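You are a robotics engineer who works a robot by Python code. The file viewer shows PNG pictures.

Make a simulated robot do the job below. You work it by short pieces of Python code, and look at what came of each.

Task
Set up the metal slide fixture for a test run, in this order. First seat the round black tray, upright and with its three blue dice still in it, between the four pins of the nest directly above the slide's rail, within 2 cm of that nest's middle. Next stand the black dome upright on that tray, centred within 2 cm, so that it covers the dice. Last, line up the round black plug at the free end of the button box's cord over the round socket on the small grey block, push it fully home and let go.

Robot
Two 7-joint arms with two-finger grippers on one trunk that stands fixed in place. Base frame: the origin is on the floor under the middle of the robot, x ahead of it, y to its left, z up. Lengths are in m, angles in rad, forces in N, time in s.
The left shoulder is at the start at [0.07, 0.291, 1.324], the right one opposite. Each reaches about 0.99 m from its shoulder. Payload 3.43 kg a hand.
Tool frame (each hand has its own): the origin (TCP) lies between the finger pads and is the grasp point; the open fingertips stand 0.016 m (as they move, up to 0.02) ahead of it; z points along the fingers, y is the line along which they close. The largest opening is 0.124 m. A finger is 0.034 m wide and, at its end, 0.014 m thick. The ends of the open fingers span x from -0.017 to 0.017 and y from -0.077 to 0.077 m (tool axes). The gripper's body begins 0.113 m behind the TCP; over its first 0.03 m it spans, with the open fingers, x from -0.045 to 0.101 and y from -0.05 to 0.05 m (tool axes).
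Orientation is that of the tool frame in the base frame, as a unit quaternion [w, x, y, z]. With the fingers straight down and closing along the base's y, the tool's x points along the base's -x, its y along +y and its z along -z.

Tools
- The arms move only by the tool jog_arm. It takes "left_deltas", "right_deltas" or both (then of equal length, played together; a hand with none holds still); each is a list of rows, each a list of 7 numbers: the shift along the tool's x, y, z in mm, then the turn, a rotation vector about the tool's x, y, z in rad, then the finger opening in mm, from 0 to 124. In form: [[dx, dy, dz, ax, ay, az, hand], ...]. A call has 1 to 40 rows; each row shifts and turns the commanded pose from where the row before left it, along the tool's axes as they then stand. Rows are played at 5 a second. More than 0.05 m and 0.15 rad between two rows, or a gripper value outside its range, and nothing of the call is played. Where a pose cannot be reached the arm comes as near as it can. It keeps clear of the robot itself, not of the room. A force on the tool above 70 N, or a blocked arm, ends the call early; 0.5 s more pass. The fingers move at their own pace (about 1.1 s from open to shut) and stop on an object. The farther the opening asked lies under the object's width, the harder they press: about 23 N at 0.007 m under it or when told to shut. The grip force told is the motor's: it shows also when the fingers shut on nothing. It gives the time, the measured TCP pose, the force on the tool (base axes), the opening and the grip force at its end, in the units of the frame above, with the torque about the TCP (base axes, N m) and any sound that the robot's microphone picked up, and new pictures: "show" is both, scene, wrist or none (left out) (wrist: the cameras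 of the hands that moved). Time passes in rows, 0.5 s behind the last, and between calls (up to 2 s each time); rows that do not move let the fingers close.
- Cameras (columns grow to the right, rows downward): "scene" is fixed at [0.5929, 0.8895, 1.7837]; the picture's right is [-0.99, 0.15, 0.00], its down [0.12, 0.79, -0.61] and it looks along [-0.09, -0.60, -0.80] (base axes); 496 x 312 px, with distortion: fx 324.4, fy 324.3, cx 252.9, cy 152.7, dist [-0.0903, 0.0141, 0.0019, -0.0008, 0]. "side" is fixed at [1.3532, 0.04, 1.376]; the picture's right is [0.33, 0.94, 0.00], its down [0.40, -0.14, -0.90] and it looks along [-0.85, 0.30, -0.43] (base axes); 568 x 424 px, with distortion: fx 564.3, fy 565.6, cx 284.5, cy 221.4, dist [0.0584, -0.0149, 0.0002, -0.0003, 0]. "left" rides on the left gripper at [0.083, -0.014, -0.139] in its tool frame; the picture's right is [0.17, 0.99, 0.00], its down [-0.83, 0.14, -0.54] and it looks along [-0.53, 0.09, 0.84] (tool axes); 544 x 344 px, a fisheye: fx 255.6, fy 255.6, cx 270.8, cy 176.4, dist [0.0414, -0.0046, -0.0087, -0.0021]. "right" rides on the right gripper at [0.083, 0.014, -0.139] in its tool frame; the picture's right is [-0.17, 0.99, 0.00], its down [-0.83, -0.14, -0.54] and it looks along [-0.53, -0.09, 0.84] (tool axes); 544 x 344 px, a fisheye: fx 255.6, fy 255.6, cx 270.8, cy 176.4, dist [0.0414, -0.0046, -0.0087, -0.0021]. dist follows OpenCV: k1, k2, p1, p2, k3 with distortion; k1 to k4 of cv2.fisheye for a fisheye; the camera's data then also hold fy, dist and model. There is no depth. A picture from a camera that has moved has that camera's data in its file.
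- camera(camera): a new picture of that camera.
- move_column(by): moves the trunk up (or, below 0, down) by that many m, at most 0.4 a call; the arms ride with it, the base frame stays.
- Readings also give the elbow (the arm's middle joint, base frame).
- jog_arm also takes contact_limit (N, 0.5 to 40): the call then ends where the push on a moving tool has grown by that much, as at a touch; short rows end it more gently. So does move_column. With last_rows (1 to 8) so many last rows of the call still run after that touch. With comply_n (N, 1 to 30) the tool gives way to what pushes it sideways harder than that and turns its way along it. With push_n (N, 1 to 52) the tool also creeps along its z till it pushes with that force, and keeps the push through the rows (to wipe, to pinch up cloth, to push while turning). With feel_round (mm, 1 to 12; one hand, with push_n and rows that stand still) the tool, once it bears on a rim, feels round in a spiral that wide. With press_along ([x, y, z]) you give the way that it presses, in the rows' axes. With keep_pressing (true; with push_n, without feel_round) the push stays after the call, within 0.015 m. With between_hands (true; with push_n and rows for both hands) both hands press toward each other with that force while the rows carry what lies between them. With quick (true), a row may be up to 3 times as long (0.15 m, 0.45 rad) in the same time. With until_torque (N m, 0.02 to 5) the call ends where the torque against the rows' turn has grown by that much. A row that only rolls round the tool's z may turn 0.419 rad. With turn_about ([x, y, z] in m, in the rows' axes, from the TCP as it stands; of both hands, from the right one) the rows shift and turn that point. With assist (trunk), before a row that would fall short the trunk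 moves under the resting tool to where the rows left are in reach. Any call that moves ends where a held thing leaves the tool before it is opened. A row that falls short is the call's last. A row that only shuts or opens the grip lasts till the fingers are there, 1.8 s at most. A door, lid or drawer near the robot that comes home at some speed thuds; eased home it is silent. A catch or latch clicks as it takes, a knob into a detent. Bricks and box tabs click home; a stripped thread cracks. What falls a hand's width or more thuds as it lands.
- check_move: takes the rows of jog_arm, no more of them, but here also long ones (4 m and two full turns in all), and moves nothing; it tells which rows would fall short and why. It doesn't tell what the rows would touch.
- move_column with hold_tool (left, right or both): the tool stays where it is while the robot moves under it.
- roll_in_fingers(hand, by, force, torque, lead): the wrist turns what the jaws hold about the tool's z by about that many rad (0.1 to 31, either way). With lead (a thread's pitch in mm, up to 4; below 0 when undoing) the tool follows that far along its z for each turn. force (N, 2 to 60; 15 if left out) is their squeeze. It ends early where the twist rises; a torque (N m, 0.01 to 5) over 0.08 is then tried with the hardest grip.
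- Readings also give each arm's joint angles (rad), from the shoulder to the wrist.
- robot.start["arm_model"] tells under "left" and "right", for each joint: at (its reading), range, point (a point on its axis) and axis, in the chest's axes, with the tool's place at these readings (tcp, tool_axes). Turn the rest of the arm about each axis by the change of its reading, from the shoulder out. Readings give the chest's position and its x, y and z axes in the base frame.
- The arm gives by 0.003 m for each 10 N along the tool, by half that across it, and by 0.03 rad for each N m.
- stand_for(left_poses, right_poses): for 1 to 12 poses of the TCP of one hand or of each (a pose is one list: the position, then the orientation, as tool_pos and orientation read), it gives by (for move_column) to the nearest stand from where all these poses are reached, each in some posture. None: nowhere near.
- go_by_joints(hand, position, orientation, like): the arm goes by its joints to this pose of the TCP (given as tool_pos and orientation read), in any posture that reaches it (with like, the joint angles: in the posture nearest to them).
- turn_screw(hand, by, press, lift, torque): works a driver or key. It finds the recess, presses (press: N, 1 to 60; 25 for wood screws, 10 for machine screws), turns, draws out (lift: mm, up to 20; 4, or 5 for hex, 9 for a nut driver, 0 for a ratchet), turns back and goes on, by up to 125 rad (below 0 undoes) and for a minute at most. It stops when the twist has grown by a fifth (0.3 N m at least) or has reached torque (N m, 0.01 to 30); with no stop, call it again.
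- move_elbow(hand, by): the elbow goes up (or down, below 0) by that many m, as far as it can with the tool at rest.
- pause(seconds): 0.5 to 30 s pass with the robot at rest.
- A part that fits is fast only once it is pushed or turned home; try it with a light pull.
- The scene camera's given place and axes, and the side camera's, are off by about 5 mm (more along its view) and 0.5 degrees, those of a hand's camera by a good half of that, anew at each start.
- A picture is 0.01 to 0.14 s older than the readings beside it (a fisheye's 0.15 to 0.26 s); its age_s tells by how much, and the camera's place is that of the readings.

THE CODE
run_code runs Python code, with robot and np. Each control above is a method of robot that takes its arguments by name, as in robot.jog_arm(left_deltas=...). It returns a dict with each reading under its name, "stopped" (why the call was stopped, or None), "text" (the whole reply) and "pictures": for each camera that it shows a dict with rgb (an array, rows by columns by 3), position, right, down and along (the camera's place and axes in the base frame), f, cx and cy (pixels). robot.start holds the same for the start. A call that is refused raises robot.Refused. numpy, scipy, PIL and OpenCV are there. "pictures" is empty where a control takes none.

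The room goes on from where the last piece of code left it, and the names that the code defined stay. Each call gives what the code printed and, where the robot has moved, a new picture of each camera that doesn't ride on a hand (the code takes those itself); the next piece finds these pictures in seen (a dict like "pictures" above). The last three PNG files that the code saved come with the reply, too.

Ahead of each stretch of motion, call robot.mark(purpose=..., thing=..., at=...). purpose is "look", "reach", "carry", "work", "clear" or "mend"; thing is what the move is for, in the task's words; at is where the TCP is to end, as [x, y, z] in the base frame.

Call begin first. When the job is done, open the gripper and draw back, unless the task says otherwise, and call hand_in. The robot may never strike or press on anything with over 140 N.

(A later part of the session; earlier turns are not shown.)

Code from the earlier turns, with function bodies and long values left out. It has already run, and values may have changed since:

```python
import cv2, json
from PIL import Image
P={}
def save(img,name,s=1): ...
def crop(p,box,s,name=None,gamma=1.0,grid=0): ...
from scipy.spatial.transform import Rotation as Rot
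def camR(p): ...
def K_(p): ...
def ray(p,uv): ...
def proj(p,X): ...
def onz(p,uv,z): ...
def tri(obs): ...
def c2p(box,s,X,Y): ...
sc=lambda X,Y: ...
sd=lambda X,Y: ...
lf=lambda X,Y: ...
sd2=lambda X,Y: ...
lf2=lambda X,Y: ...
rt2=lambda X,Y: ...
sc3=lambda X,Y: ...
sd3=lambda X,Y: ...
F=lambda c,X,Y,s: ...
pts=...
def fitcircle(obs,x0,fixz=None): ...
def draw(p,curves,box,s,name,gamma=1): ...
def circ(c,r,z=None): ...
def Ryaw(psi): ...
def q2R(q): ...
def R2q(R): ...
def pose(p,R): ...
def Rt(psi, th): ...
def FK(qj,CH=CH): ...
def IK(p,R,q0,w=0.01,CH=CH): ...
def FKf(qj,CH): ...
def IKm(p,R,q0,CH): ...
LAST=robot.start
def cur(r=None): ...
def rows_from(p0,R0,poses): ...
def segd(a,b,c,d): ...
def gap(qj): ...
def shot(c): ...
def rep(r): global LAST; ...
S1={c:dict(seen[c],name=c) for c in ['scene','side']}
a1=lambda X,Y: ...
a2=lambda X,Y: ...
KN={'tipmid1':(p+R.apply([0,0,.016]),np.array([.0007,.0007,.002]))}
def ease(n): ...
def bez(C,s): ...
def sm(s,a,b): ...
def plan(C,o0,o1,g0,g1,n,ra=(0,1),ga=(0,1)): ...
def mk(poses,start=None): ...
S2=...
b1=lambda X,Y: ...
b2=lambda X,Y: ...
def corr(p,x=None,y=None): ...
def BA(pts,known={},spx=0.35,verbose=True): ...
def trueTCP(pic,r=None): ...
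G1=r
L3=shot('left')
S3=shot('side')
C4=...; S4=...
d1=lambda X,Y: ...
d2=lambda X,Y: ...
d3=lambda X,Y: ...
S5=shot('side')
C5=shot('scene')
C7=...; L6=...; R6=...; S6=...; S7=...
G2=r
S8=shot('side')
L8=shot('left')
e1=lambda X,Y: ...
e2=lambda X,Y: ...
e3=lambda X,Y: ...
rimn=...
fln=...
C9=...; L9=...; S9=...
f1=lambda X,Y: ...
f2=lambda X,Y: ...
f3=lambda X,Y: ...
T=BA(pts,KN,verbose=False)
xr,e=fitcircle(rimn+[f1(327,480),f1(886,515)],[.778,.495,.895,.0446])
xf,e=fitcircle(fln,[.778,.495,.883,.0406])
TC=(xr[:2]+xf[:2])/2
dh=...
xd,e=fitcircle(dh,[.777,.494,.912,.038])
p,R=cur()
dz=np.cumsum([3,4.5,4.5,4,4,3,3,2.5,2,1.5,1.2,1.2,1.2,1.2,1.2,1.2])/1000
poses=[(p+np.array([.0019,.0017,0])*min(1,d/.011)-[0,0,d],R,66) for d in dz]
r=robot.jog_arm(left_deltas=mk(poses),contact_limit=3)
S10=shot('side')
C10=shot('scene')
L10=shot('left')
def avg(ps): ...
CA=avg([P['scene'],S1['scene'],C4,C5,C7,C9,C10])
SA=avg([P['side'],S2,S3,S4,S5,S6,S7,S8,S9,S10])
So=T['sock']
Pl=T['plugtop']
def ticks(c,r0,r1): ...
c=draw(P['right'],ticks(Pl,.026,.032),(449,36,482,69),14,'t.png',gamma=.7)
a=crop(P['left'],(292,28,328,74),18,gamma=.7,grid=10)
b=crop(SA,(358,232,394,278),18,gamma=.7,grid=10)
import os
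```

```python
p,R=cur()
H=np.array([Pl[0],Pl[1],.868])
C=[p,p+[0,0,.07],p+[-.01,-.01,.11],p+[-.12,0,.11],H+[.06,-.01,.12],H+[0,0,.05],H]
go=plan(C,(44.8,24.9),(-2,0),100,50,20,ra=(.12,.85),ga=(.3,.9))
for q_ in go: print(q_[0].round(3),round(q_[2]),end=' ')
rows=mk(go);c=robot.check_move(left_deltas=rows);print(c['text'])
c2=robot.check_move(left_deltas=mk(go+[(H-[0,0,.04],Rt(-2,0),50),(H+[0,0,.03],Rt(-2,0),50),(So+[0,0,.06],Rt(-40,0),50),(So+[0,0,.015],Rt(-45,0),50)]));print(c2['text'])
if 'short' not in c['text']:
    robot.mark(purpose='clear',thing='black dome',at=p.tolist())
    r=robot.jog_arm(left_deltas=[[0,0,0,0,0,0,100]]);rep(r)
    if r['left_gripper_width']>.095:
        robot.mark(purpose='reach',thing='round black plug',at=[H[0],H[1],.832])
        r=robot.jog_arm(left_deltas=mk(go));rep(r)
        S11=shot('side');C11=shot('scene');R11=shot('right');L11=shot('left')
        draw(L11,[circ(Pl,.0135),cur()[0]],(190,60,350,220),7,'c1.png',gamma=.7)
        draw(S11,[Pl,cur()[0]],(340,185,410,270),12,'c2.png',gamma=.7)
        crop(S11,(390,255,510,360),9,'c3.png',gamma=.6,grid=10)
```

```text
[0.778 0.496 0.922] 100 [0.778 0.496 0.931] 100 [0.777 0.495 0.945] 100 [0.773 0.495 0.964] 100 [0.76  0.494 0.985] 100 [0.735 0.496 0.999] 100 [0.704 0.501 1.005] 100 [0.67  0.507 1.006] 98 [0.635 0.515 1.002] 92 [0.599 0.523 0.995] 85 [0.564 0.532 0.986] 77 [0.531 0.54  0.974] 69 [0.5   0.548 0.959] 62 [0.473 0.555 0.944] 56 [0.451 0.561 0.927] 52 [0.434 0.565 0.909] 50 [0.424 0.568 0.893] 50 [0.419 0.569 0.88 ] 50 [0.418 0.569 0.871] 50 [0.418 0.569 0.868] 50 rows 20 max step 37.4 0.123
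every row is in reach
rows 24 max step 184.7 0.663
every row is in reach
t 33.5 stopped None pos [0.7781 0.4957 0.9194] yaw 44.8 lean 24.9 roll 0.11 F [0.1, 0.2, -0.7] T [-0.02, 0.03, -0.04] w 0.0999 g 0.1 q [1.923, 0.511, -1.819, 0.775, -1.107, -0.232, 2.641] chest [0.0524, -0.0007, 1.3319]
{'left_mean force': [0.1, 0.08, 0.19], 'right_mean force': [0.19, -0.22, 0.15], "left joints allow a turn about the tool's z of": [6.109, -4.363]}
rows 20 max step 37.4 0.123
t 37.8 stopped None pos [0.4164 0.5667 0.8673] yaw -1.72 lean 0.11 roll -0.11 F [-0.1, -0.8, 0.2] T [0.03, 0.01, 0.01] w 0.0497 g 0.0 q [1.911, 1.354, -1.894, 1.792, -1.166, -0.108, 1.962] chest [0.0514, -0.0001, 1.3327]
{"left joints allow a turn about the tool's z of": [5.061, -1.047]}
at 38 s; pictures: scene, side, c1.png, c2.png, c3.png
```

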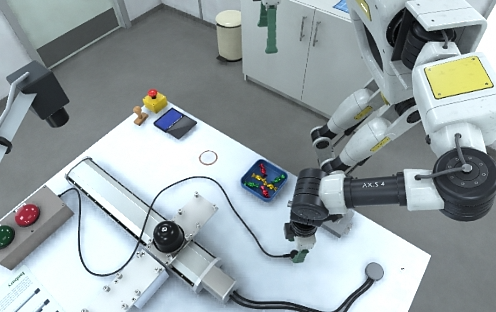

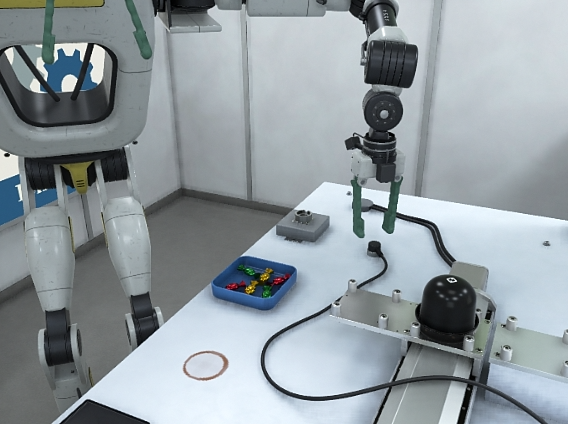

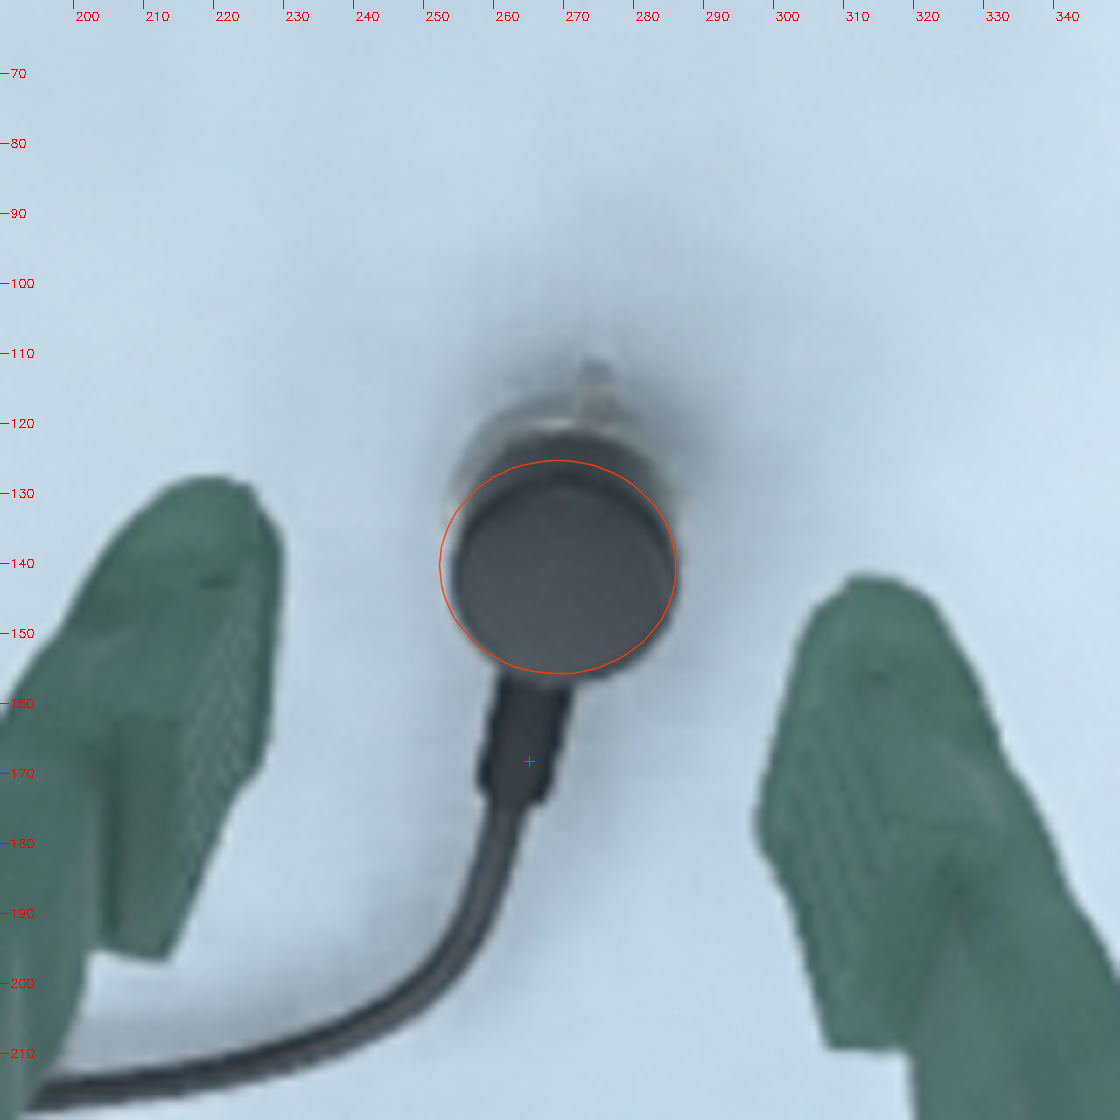

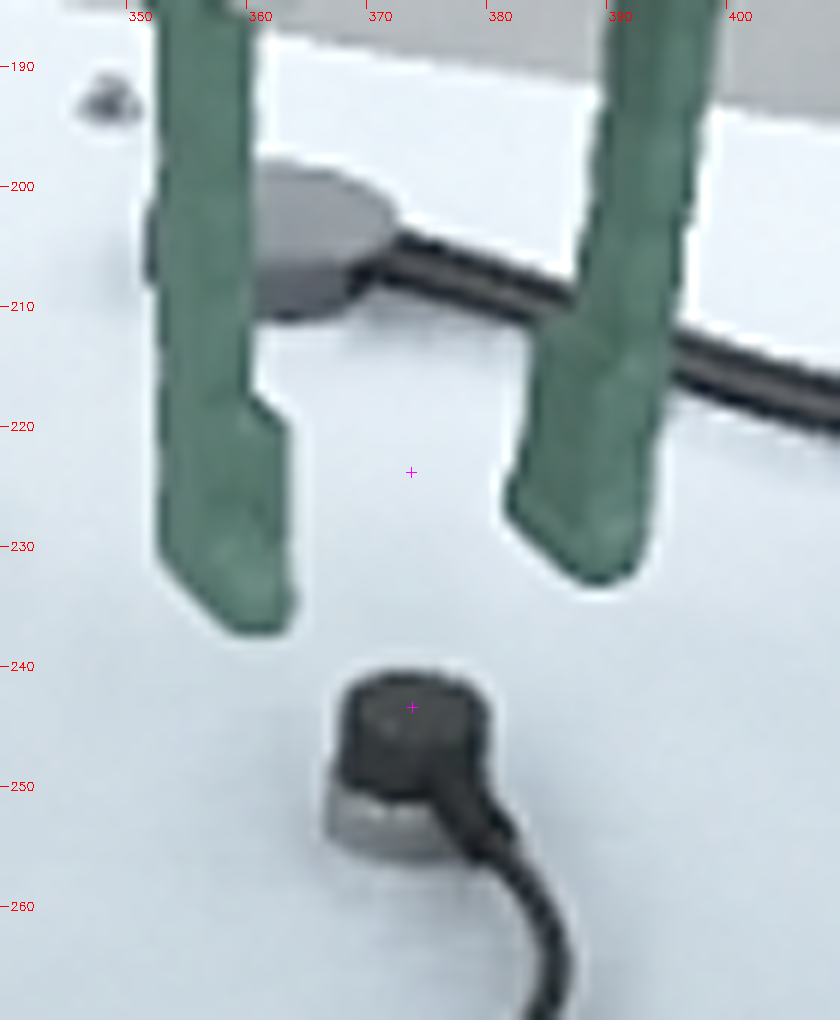

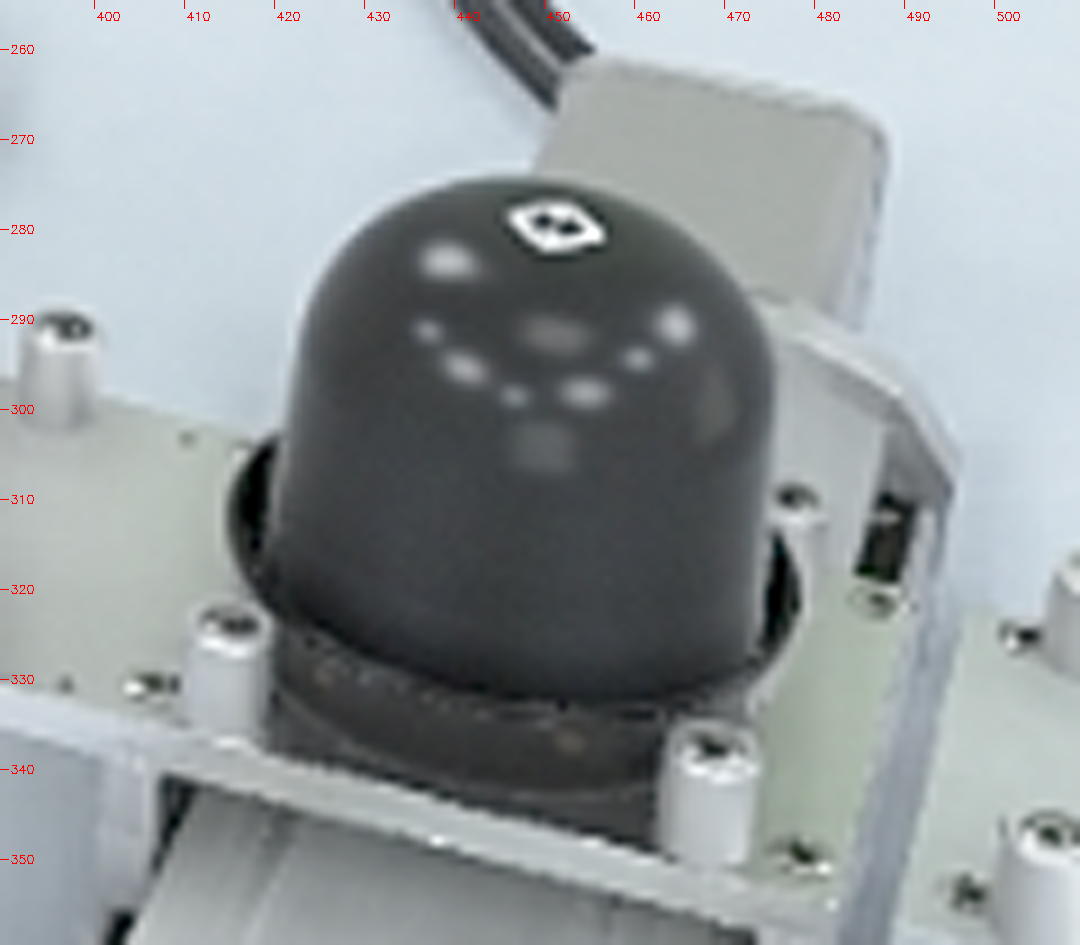

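```python
g1=lambda X,Y:(L11,c2p((190,60),7,X,Y));g2=lambda X,Y:(S11,c2p((340,185),12,X,Y))
q=corr(L11)
top=[g1(451,575),g1(682,580),g1(600,681),g1(650,655),g1(480,650),g1(460,615)]
for z in [.819,.821,.823]: print(fitcircle(top,[.418,.569,z,.013],fixz=z))
x=fitcircle(top,[.418,.569,.8215,.013],fixz=.8215)[0]
k=onz(q,g1(597,385)[1],.809);print('key',k,np.degrees(np.arctan2(*(k-x[:3])[1::-1])),np.linalg.norm((k-x[:3])[:2]))
k=onz(q,g1(596,358)[1],.798);print('keyb',k,np.degrees(np.arctan2(*(k-x[:3])[1::-1])),np.linalg.norm((k-x[:3])[:2]))
k=onz(q,g1(511,797)[1],.8155);print('cord',k,np.degrees(np.arctan2(*(k-x[:3])[1::-1])),np.linalg.norm((k-x[:3])[:2]))
k2=onz(q,g1(536,685)[1],.8155);print(np.degrees(np.arctan2(*(k-k2)[1::-1])))
print(tri([(q,proj(q,x[:3])),(corr(S11),g2(413,711)[1])]),cur()[0])
draw(L11,[T[k] for k in T if k[:3] in('pin','hol','scr')],(0,0,544,344),2.5,'c1.png');
```

```text
(array([0.4211, 0.5707, 0.819 , 0.0134]), array([ 0.2, -0.1, -0. ,  0.1,  0.1, -0.2,  0. ]))
(array([0.4201, 0.5706, 0.821 , 0.0133]), array([ 0.2, -0.1, -0. ,  0.1,  0.1, -0.2,  0. ]))
(array([0.4192, 0.5705, 0.823 , 0.0132]), array([ 0.2, -0.1, -0. ,  0.1,  0.1, -0.2,  0. ]))
key [0.3997 0.5713 0.809 ] 177.87386042743736 0.020175870633289295
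keyb [0.4001 0.5714 0.798 ] 177.63190448353757 0.019847645760815477
cord [0.4533 0.5678 0.8155] -4.6699759829259095 0.03354894026507661
-3.9094609508242417
(array([0.4193, 0.5697, 0.8219]), [[-1.0, -0.6], [0.4, -0.1]]) [0.4164 0.5667 0.8673]
at 38 s; pictures: c1.png
```

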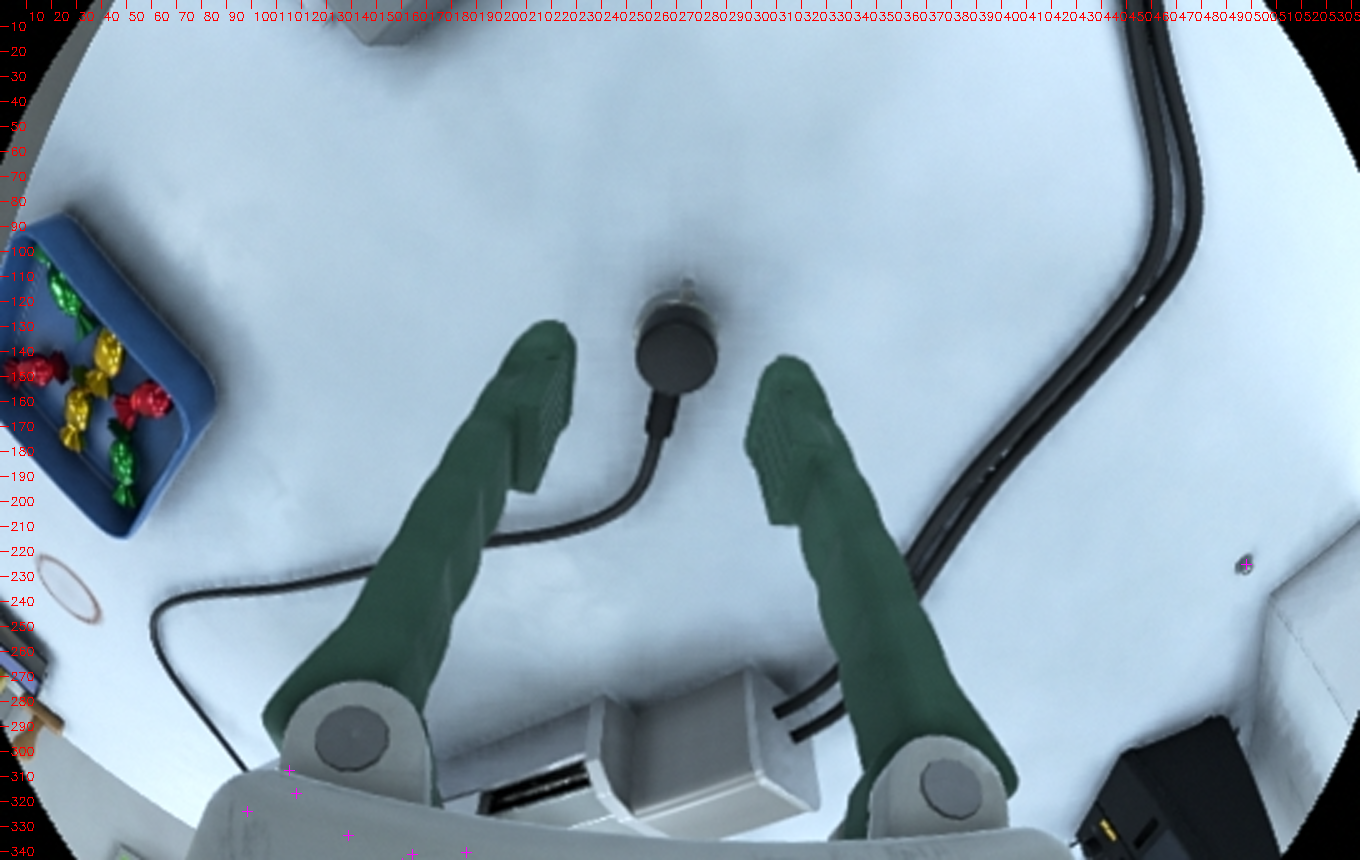

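```python
offs=[];rots=[]
for pic,rr in [(P['left'],robot.start),(L3,G1),(L6,R6),(L8,G2),(L11,LAST)]:
    p,R=cur(rr);offs.append(R.inv().apply(pic['position']-p));U,_,Vt=np.linalg.svd(camR(pic));rots.append(R.inv()*Rot.from_matrix(U@Vt));print(offs[-1],np.degrees(rots[-1].as_rotvec()))
CO=np.mean(offs,0);CRm=Rot.concatenate(rots).mean()
def toolcam(pic):
    q=dict(pic);q['position']=CO;q['right'],q['down'],q['along']=CRm.as_matrix().T;return corr(q,None,np.zeros(6))
def toolpose(pic):
    U,_,Vt=np.linalg.svd(camR(pic));R=Rot.from_matrix(U@Vt)*CRm.inv();return pic['position']-R.apply(CO),R
print(toolpose(L11)[0])
p,R=cur()
G=np.array([.4195,.5702,.831])
poses=plan([p,G+[0,0,.02],G],(-1.72,0),(-3.5,0),50,40,6,ra=(0,.7),ga=(0,.8))
robot.mark(purpose='reach',thing='round black plug',at=G.tolist())
r=robot.jog_arm(left_deltas=mk(poses));rep(r)
S12=shot('side');R12=shot('right');C12=shot('scene');L12=shot('left')
draw(L12,[circ([.4195,.5702,.8218],.0133),cur()[0]],(190,80,350,220),7,'c1.png',gamma=.7)
draw(S12,[Pl,cur()[0]],(345,215,400,270),16,'c2.png',gamma=.7)
draw(R12,[Pl,cur()[0]],(440,20,500,80),14,'c3.png',gamma=.7);
```

```text
[ 0.0831 -0.0146 -0.1386] [-27.1242 -22.7811  78.0714]
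[ 0.0815 -0.0137 -0.1386] [-27.2514 -22.8361  78.2291]
[ 0.0826 -0.0135 -0.14  ] [-27.1186 -22.8004  78.1107]
[ 0.084  -0.0141 -0.1416] [-27.0079 -22.9257  78.2726]
[ 0.0829 -0.0139 -0.1397] [-26.9702 -22.9462  78.089 ]
[0.4163 0.5665 0.8672]
rows 6 max step 9.2 0.013
t 39.3 stopped None pos [0.4203 0.5695 0.8328] yaw -3.21 lean 0.23 roll 0.23 F [0.2, 0.3, 0.4] T [-0.02, 0.02, 0.0] w 0.0406 g 0.0 q [1.887, 1.306, -1.977, 1.728, -1.056, -0.115, 1.913] chest [0.0515, -0.0001, 1.3318]
{"left joints allow a turn about the tool's z of": [4.887, -1.047]}
at 39 s; pictures: scene, side, c1.png, c2.png, c3.png
```

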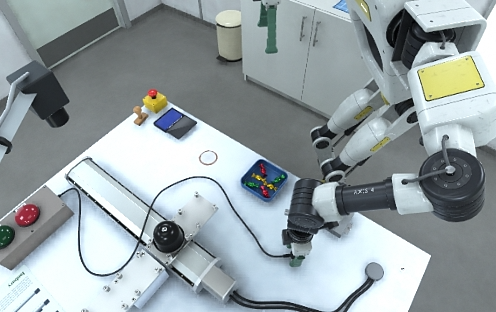

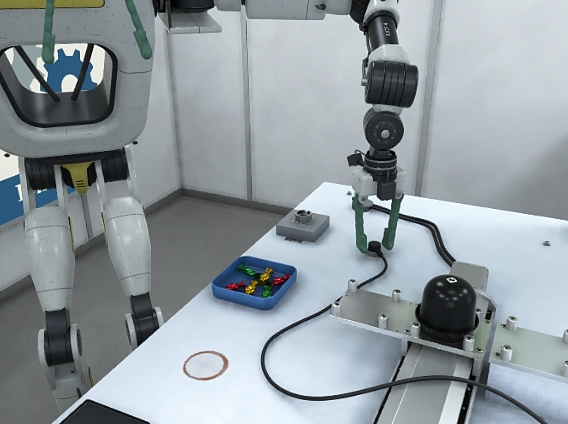

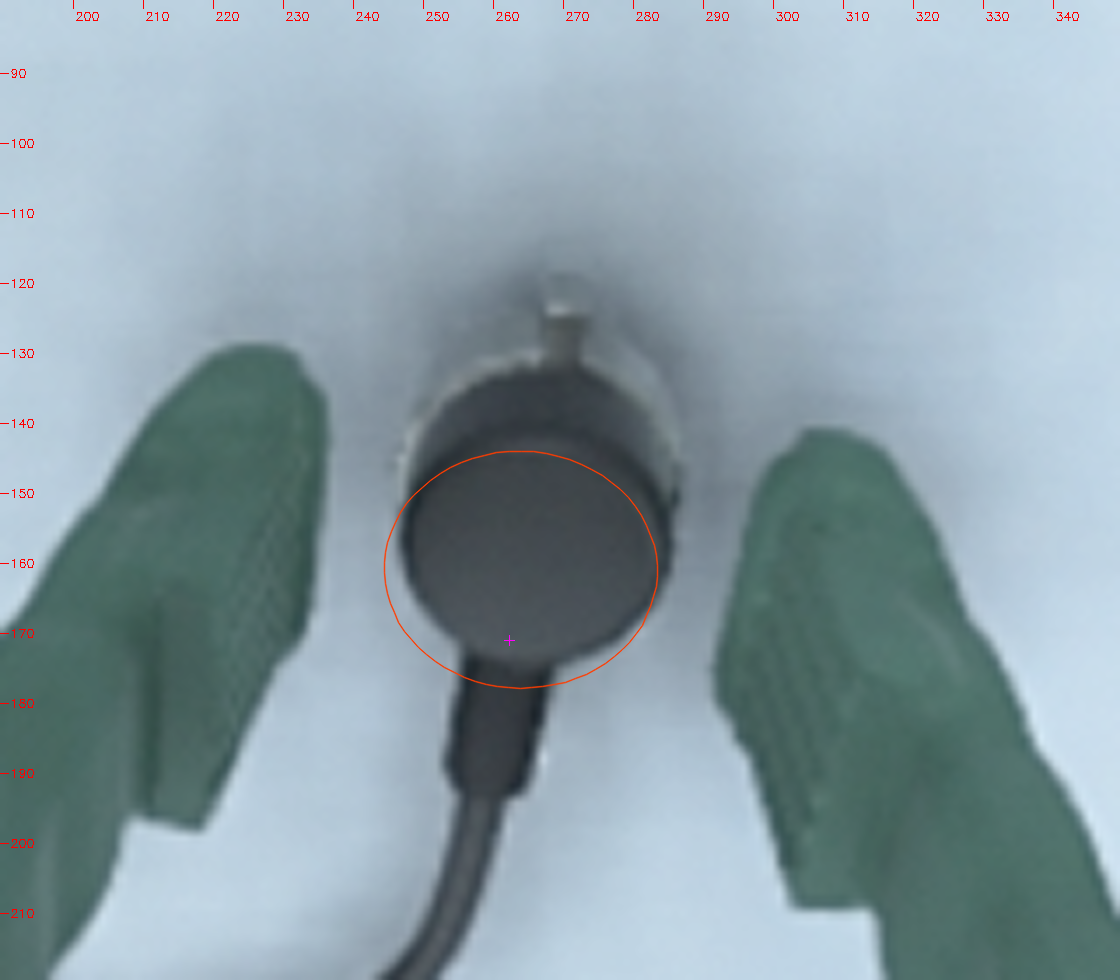

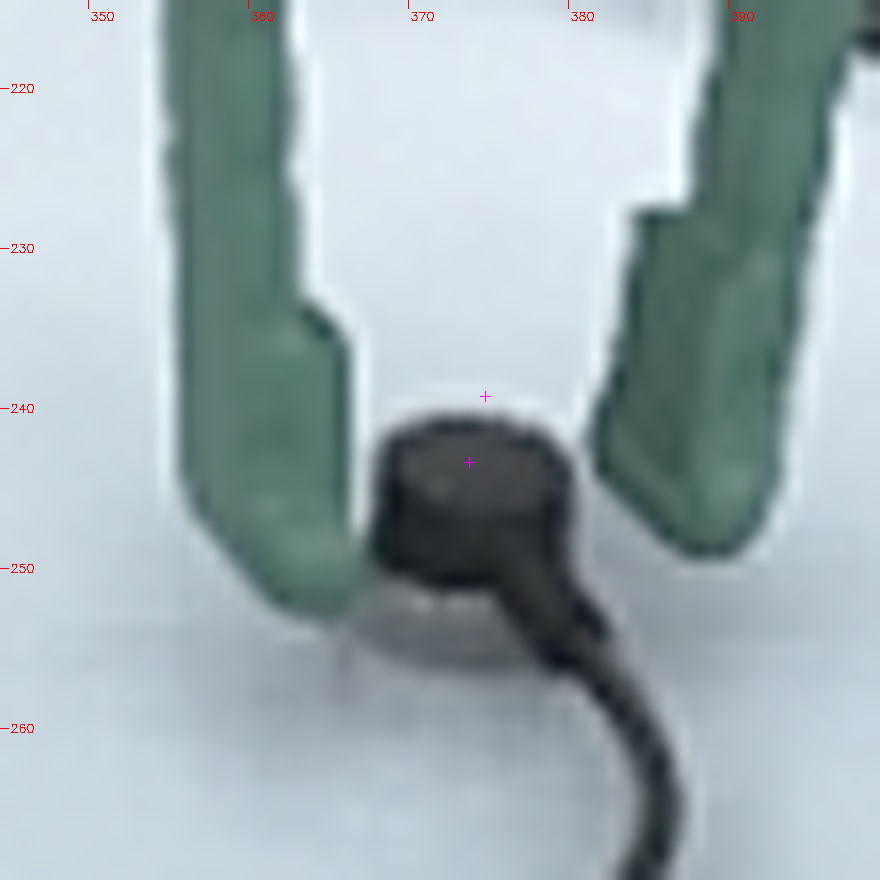

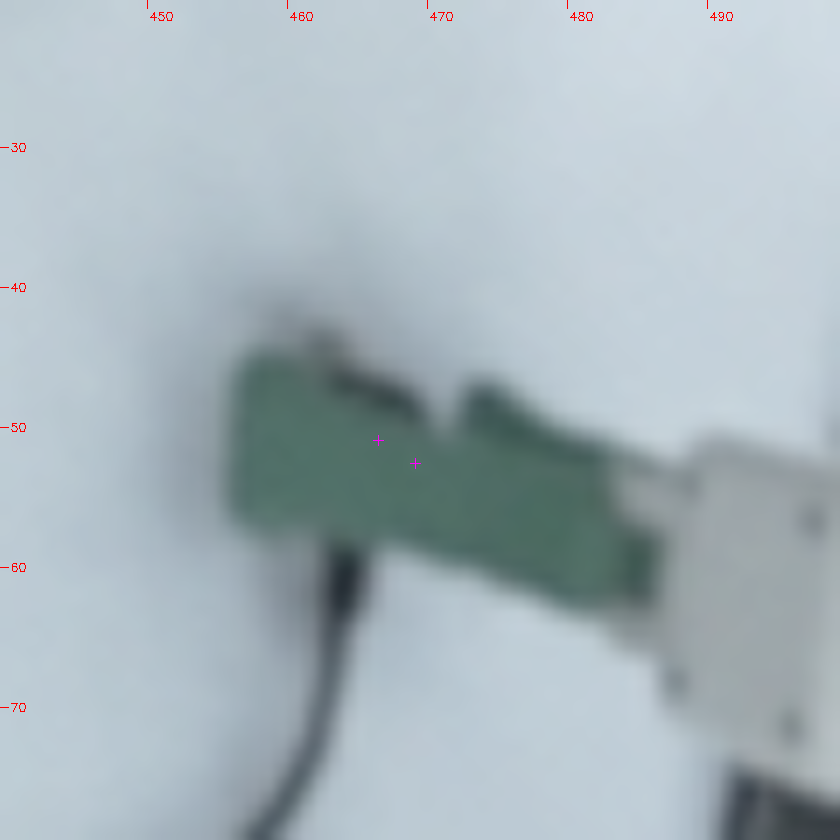

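```python
CO=np.array([.083,-.014,-.1392])
robot.mark(purpose='reach',thing='round black plug',at=G.tolist())
r=robot.jog_arm(left_deltas=[[0,0,0,0,0,0,14]]);rep(r);G3=r
S13=shot('side');R13=shot('right');L13=shot('left')
crop(L13,(210,100,320,210),10,'c1.png',gamma=.7,grid=10)
draw(S13,[Pl,cur()[0]],(345,215,400,270),16,'c2.png',gamma=.7);
```

```text
t 40.1 stopped None pos [0.4203 0.5694 0.8327] yaw -3.78 lean 0.34 roll 0.34 F [0.4, 0.2, 0.2] T [0.02, 0.0, 0.0] w 0.026 g 22.5 q [1.887, 1.306, -1.977, 1.728, -1.056, -0.115, 1.904] chest [0.0516, -0.0002, 1.3318]
{'left_mean force': [0.08, 0.22, 0.04], 'right_mean force': [-0.39, 0.06, -0.33], "left joints allow a turn about the tool's z of": [4.887, -1.047]}
at 40 s; pictures: scene, side, c1.png, c2.png
```

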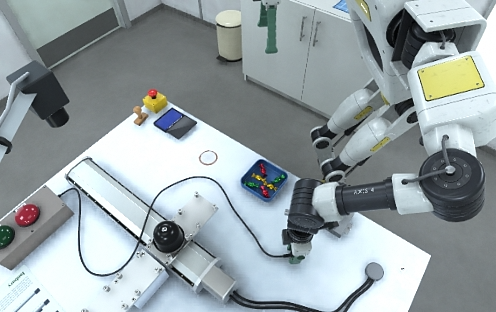

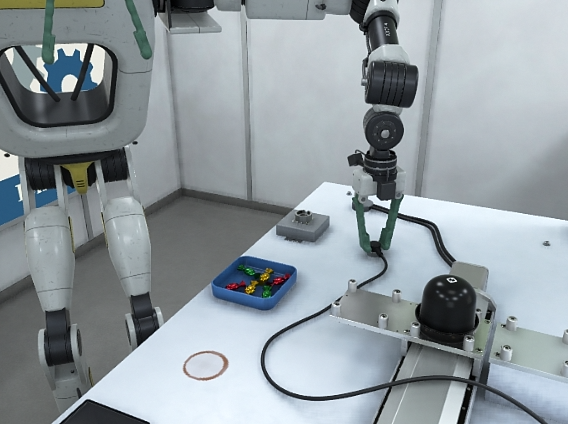

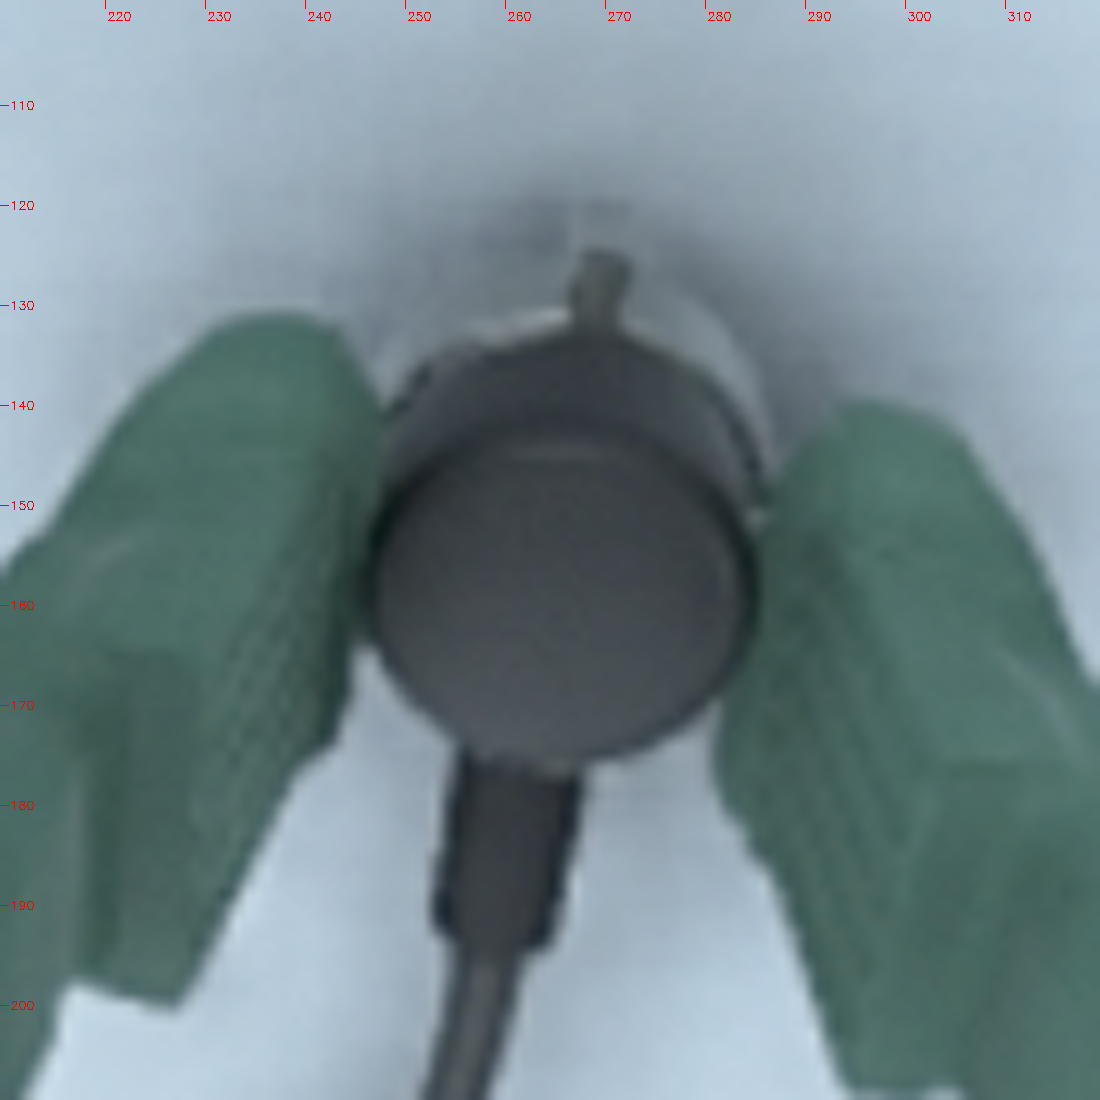

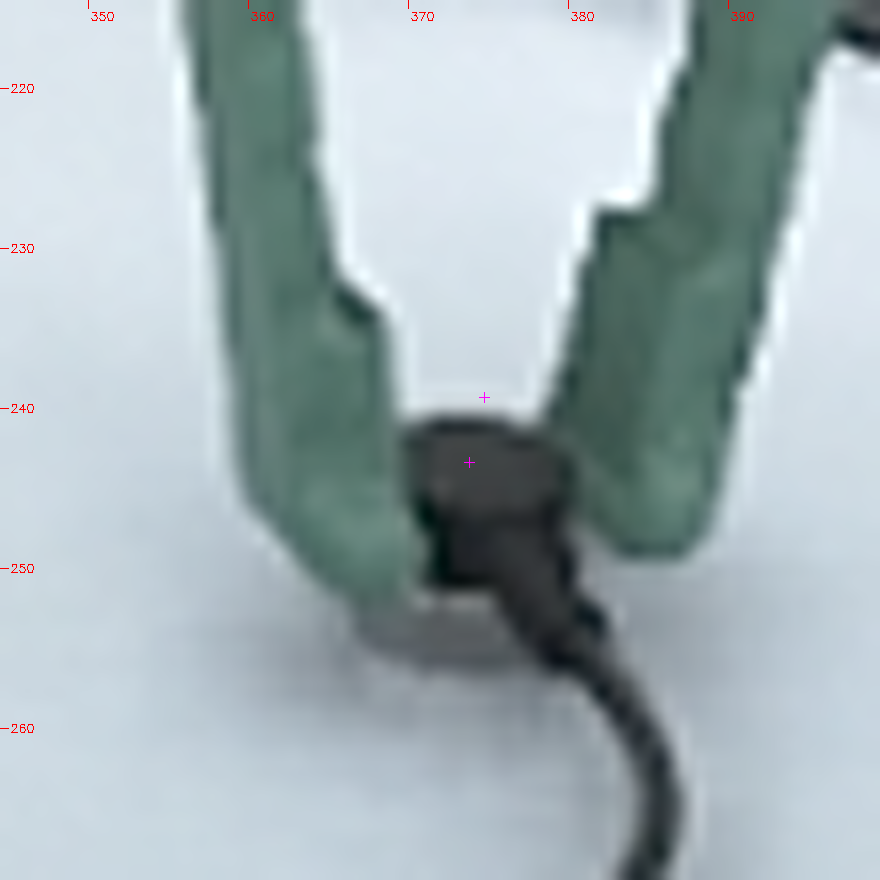

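```python
p,R=cur()
H=So+[.032,.004,.056]
C=[p,p+[0,0,.05],p+[-.03,-.03,.075],H+[.03,.015,.005],H]
poses=plan(C,(-3.7,0),(-40,0),14,14,14,ra=(.15,1))
for q_ in poses: print(q_[0].round(3),end=' ')
rows=mk(poses);c=robot.check_move(left_deltas=rows);print(c['text'])
if 'short' not in c['text']:
    robot.mark(purpose='carry',thing='round black plug',at=(So+[0,0,.037]).tolist())
    r=robot.jog_arm(left_deltas=rows);rep(r);H1=r
    S14=shot('side');R14=shot('right');C14=shot('scene');L14=shot('left')
    draw(L14,[circ(So,.019),So],(190,50,320,210),7,'c1.png',gamma=.8)
    draw(S14,[So,cur()[0]],(270,170,350,245),12,'c2.png',gamma=.8)
    save(L14['rgb'],'c3.png',2)
```

```text
[0.42  0.569 0.835] [0.42  0.569 0.842] [0.418 0.567 0.854] [0.413 0.562 0.867] [0.403 0.554 0.88 ] [0.389 0.542 0.89 ] [0.374 0.529 0.896] [0.357 0.516 0.9  ] [0.341 0.503 0.901] [0.326 0.492 0.901] [0.313 0.484 0.901] [0.303 0.478 0.9  ] [0.297 0.474 0.899] [0.295 0.473 0.898] rows 14 max step 21.6 0.103
every row is in reach
t 43.4 stopped None pos [0.2943 0.4744 0.8977] yaw -39.77 lean 0.16 roll -0.07 F [0.3, 0.3, -1.4] T [0.02, 0.01, 0.07] w 0.026 g 23.3 q [1.911, 1.513, -1.894, 2.347, -1.264, -0.293, 1.665] chest [0.0516, -0.0002, 1.3318]
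{"left joints allow a turn about the tool's z of": [4.538, -1.222]}
at 43 s; pictures: scene, side, c1.png, c2.png, c3.png
```

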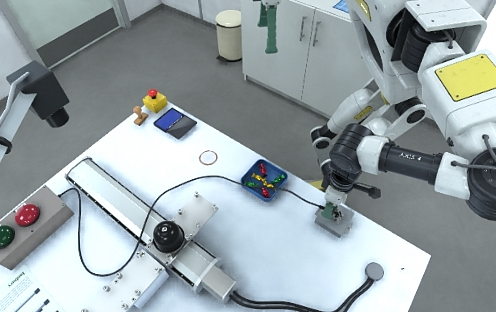

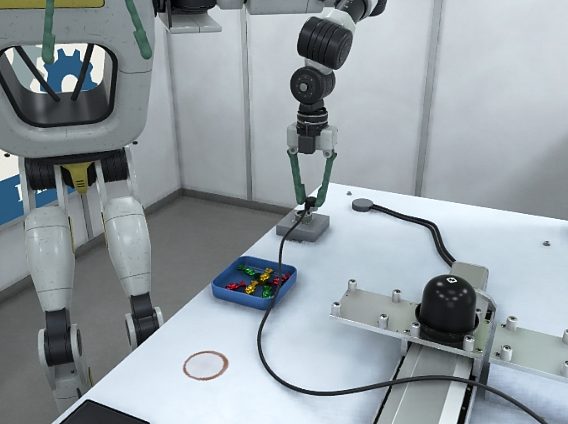

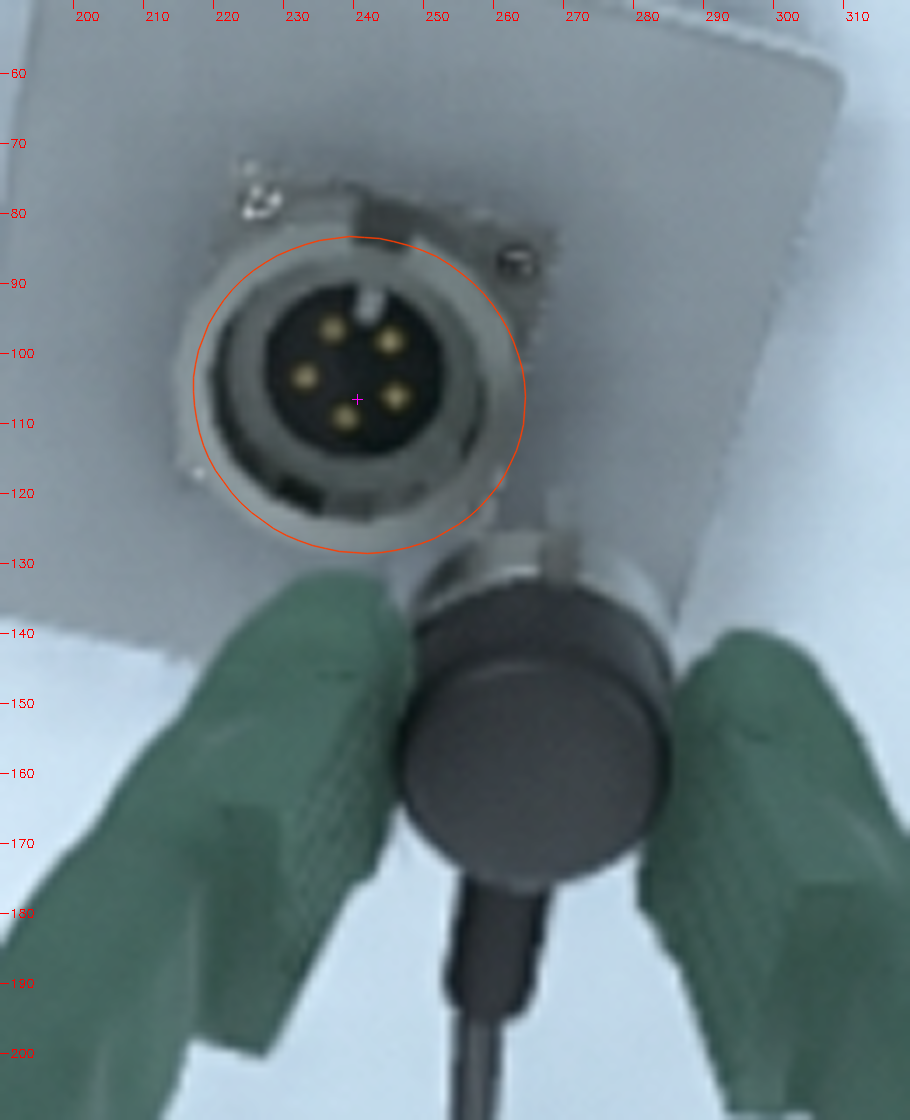

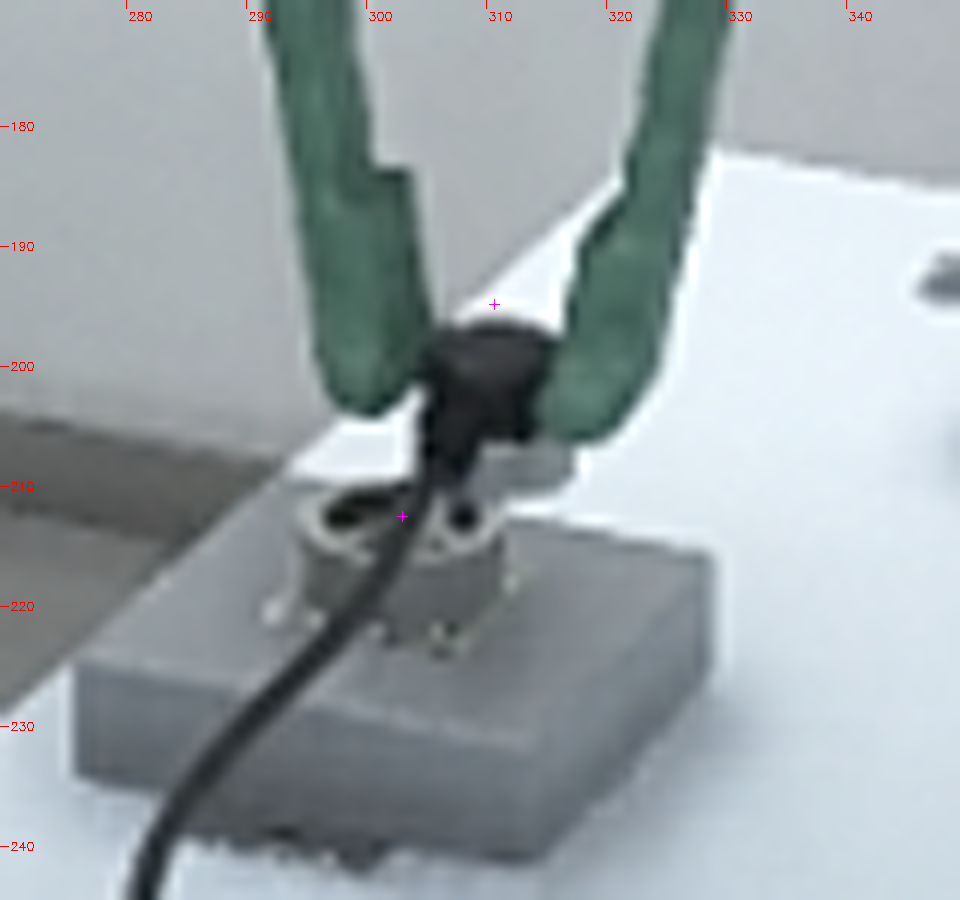

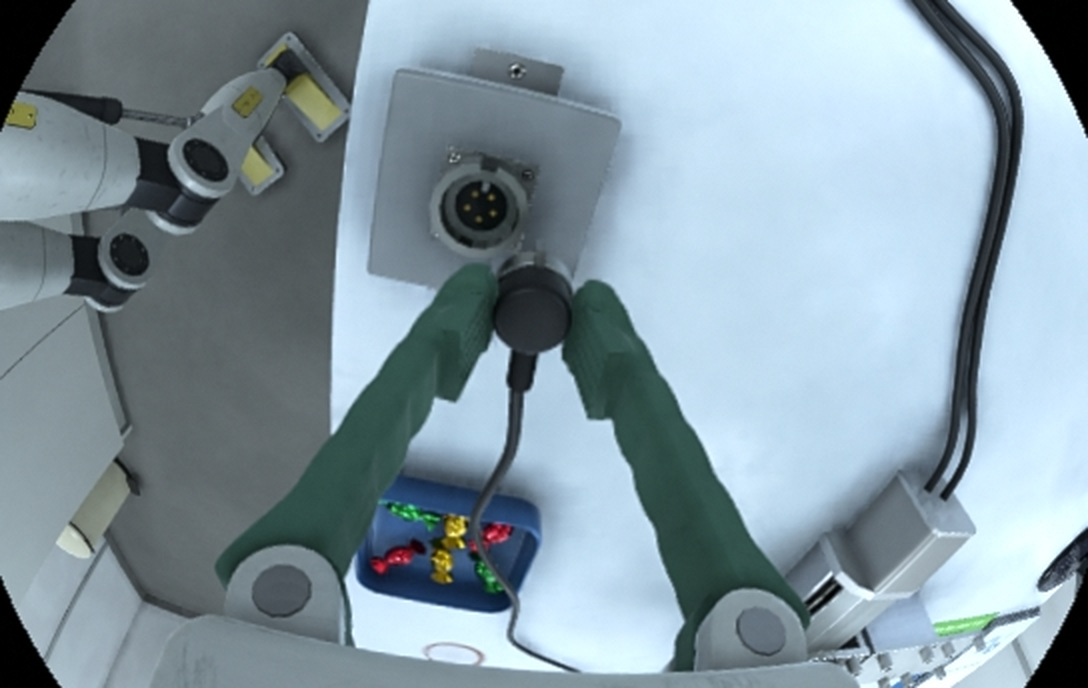

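```python
Ls=[shot('left') for _ in range(6)];LA=avg(Ls)
TCAM=toolcam(LA)
def rect(pic,z,c,half=.03,res=.0001,gamma=.8,lo=0,hi=255):
    # tool frame plane z; picture: right=+y tool, up=+x tool
    n=int(2*half/res);u=(np.arange(n)-n/2+.5)*res
    Y,X=np.meshgrid(c[1]+u,c[0]-u)
    uv=proj(TCAM,np.c_[X.ravel(),Y.ravel(),np.full(n*n,z)]).reshape(n,n,2).astype(np.float32)
    a=cv2.remap(pic['rgb'],uv[...,0],uv[...,1],cv2.INTER_CUBIC)
    a=(255*np.clip((a.astype(float)-lo)/(hi-lo),0,1)**gamma).astype(np.uint8).copy()
    return a
def ov(a,radii,res=.0001):
    n=a.shape[0];a=a.copy()
    for r_ in radii:
        for t in np.radians(np.arange(0,360,6)): cv2.circle(a,(int(n/2+r_/res*np.cos(t)),int(n/2+r_/res*np.sin(t))),1,(255,60,0),-1)
    for t in range(0,n,12): a[t:t+3,n//2]=(255,0,255);a[n//2,t:t+3]=(255,0,255)
    return a
p,R=cur();st=R.inv().apply(So-p);print('socket in tool',st)
h1=lambda X,Y:c2p((190,50),7,X,Y)
sc_=onz(TCAM,h1(349,391),st[2]);print(sc_)
pc_=onz(TCAM,h1(534,770),.009);print(pc_)
a=ov(rect(LA,st[2],sc_,hi=180),[.0162,.0205]);b=ov(rect(LA,.009,pc_,hi=180),[.013]);
Image.fromarray(np.hstack([a,b])).save('c1.png')
a=ov(rect(LA,.021,pc_,hi=200,gamma=1.2),[.013,.0145]);b=ov(rect(LA,.033,pc_,lo=80,hi=200,gamma=1),[.0145]);
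Image.fromarray(np.hstack([a,b])).save('c2.png')
a=ov(rect(LA,st[2]+.02,sc_,half=.075,res=.00015,lo=80,hi=240,gamma=1),[],res=.00015);Image.fromarray(a).save('c3.png')
```

```text
socket in tool [ 0.021  -0.0241  0.0552]
[ 0.0213 -0.0246  0.0552]
[0.0018 0.0002 0.009 ]
at 43 s; pictures: c1.png, c2.png, c3.png
```

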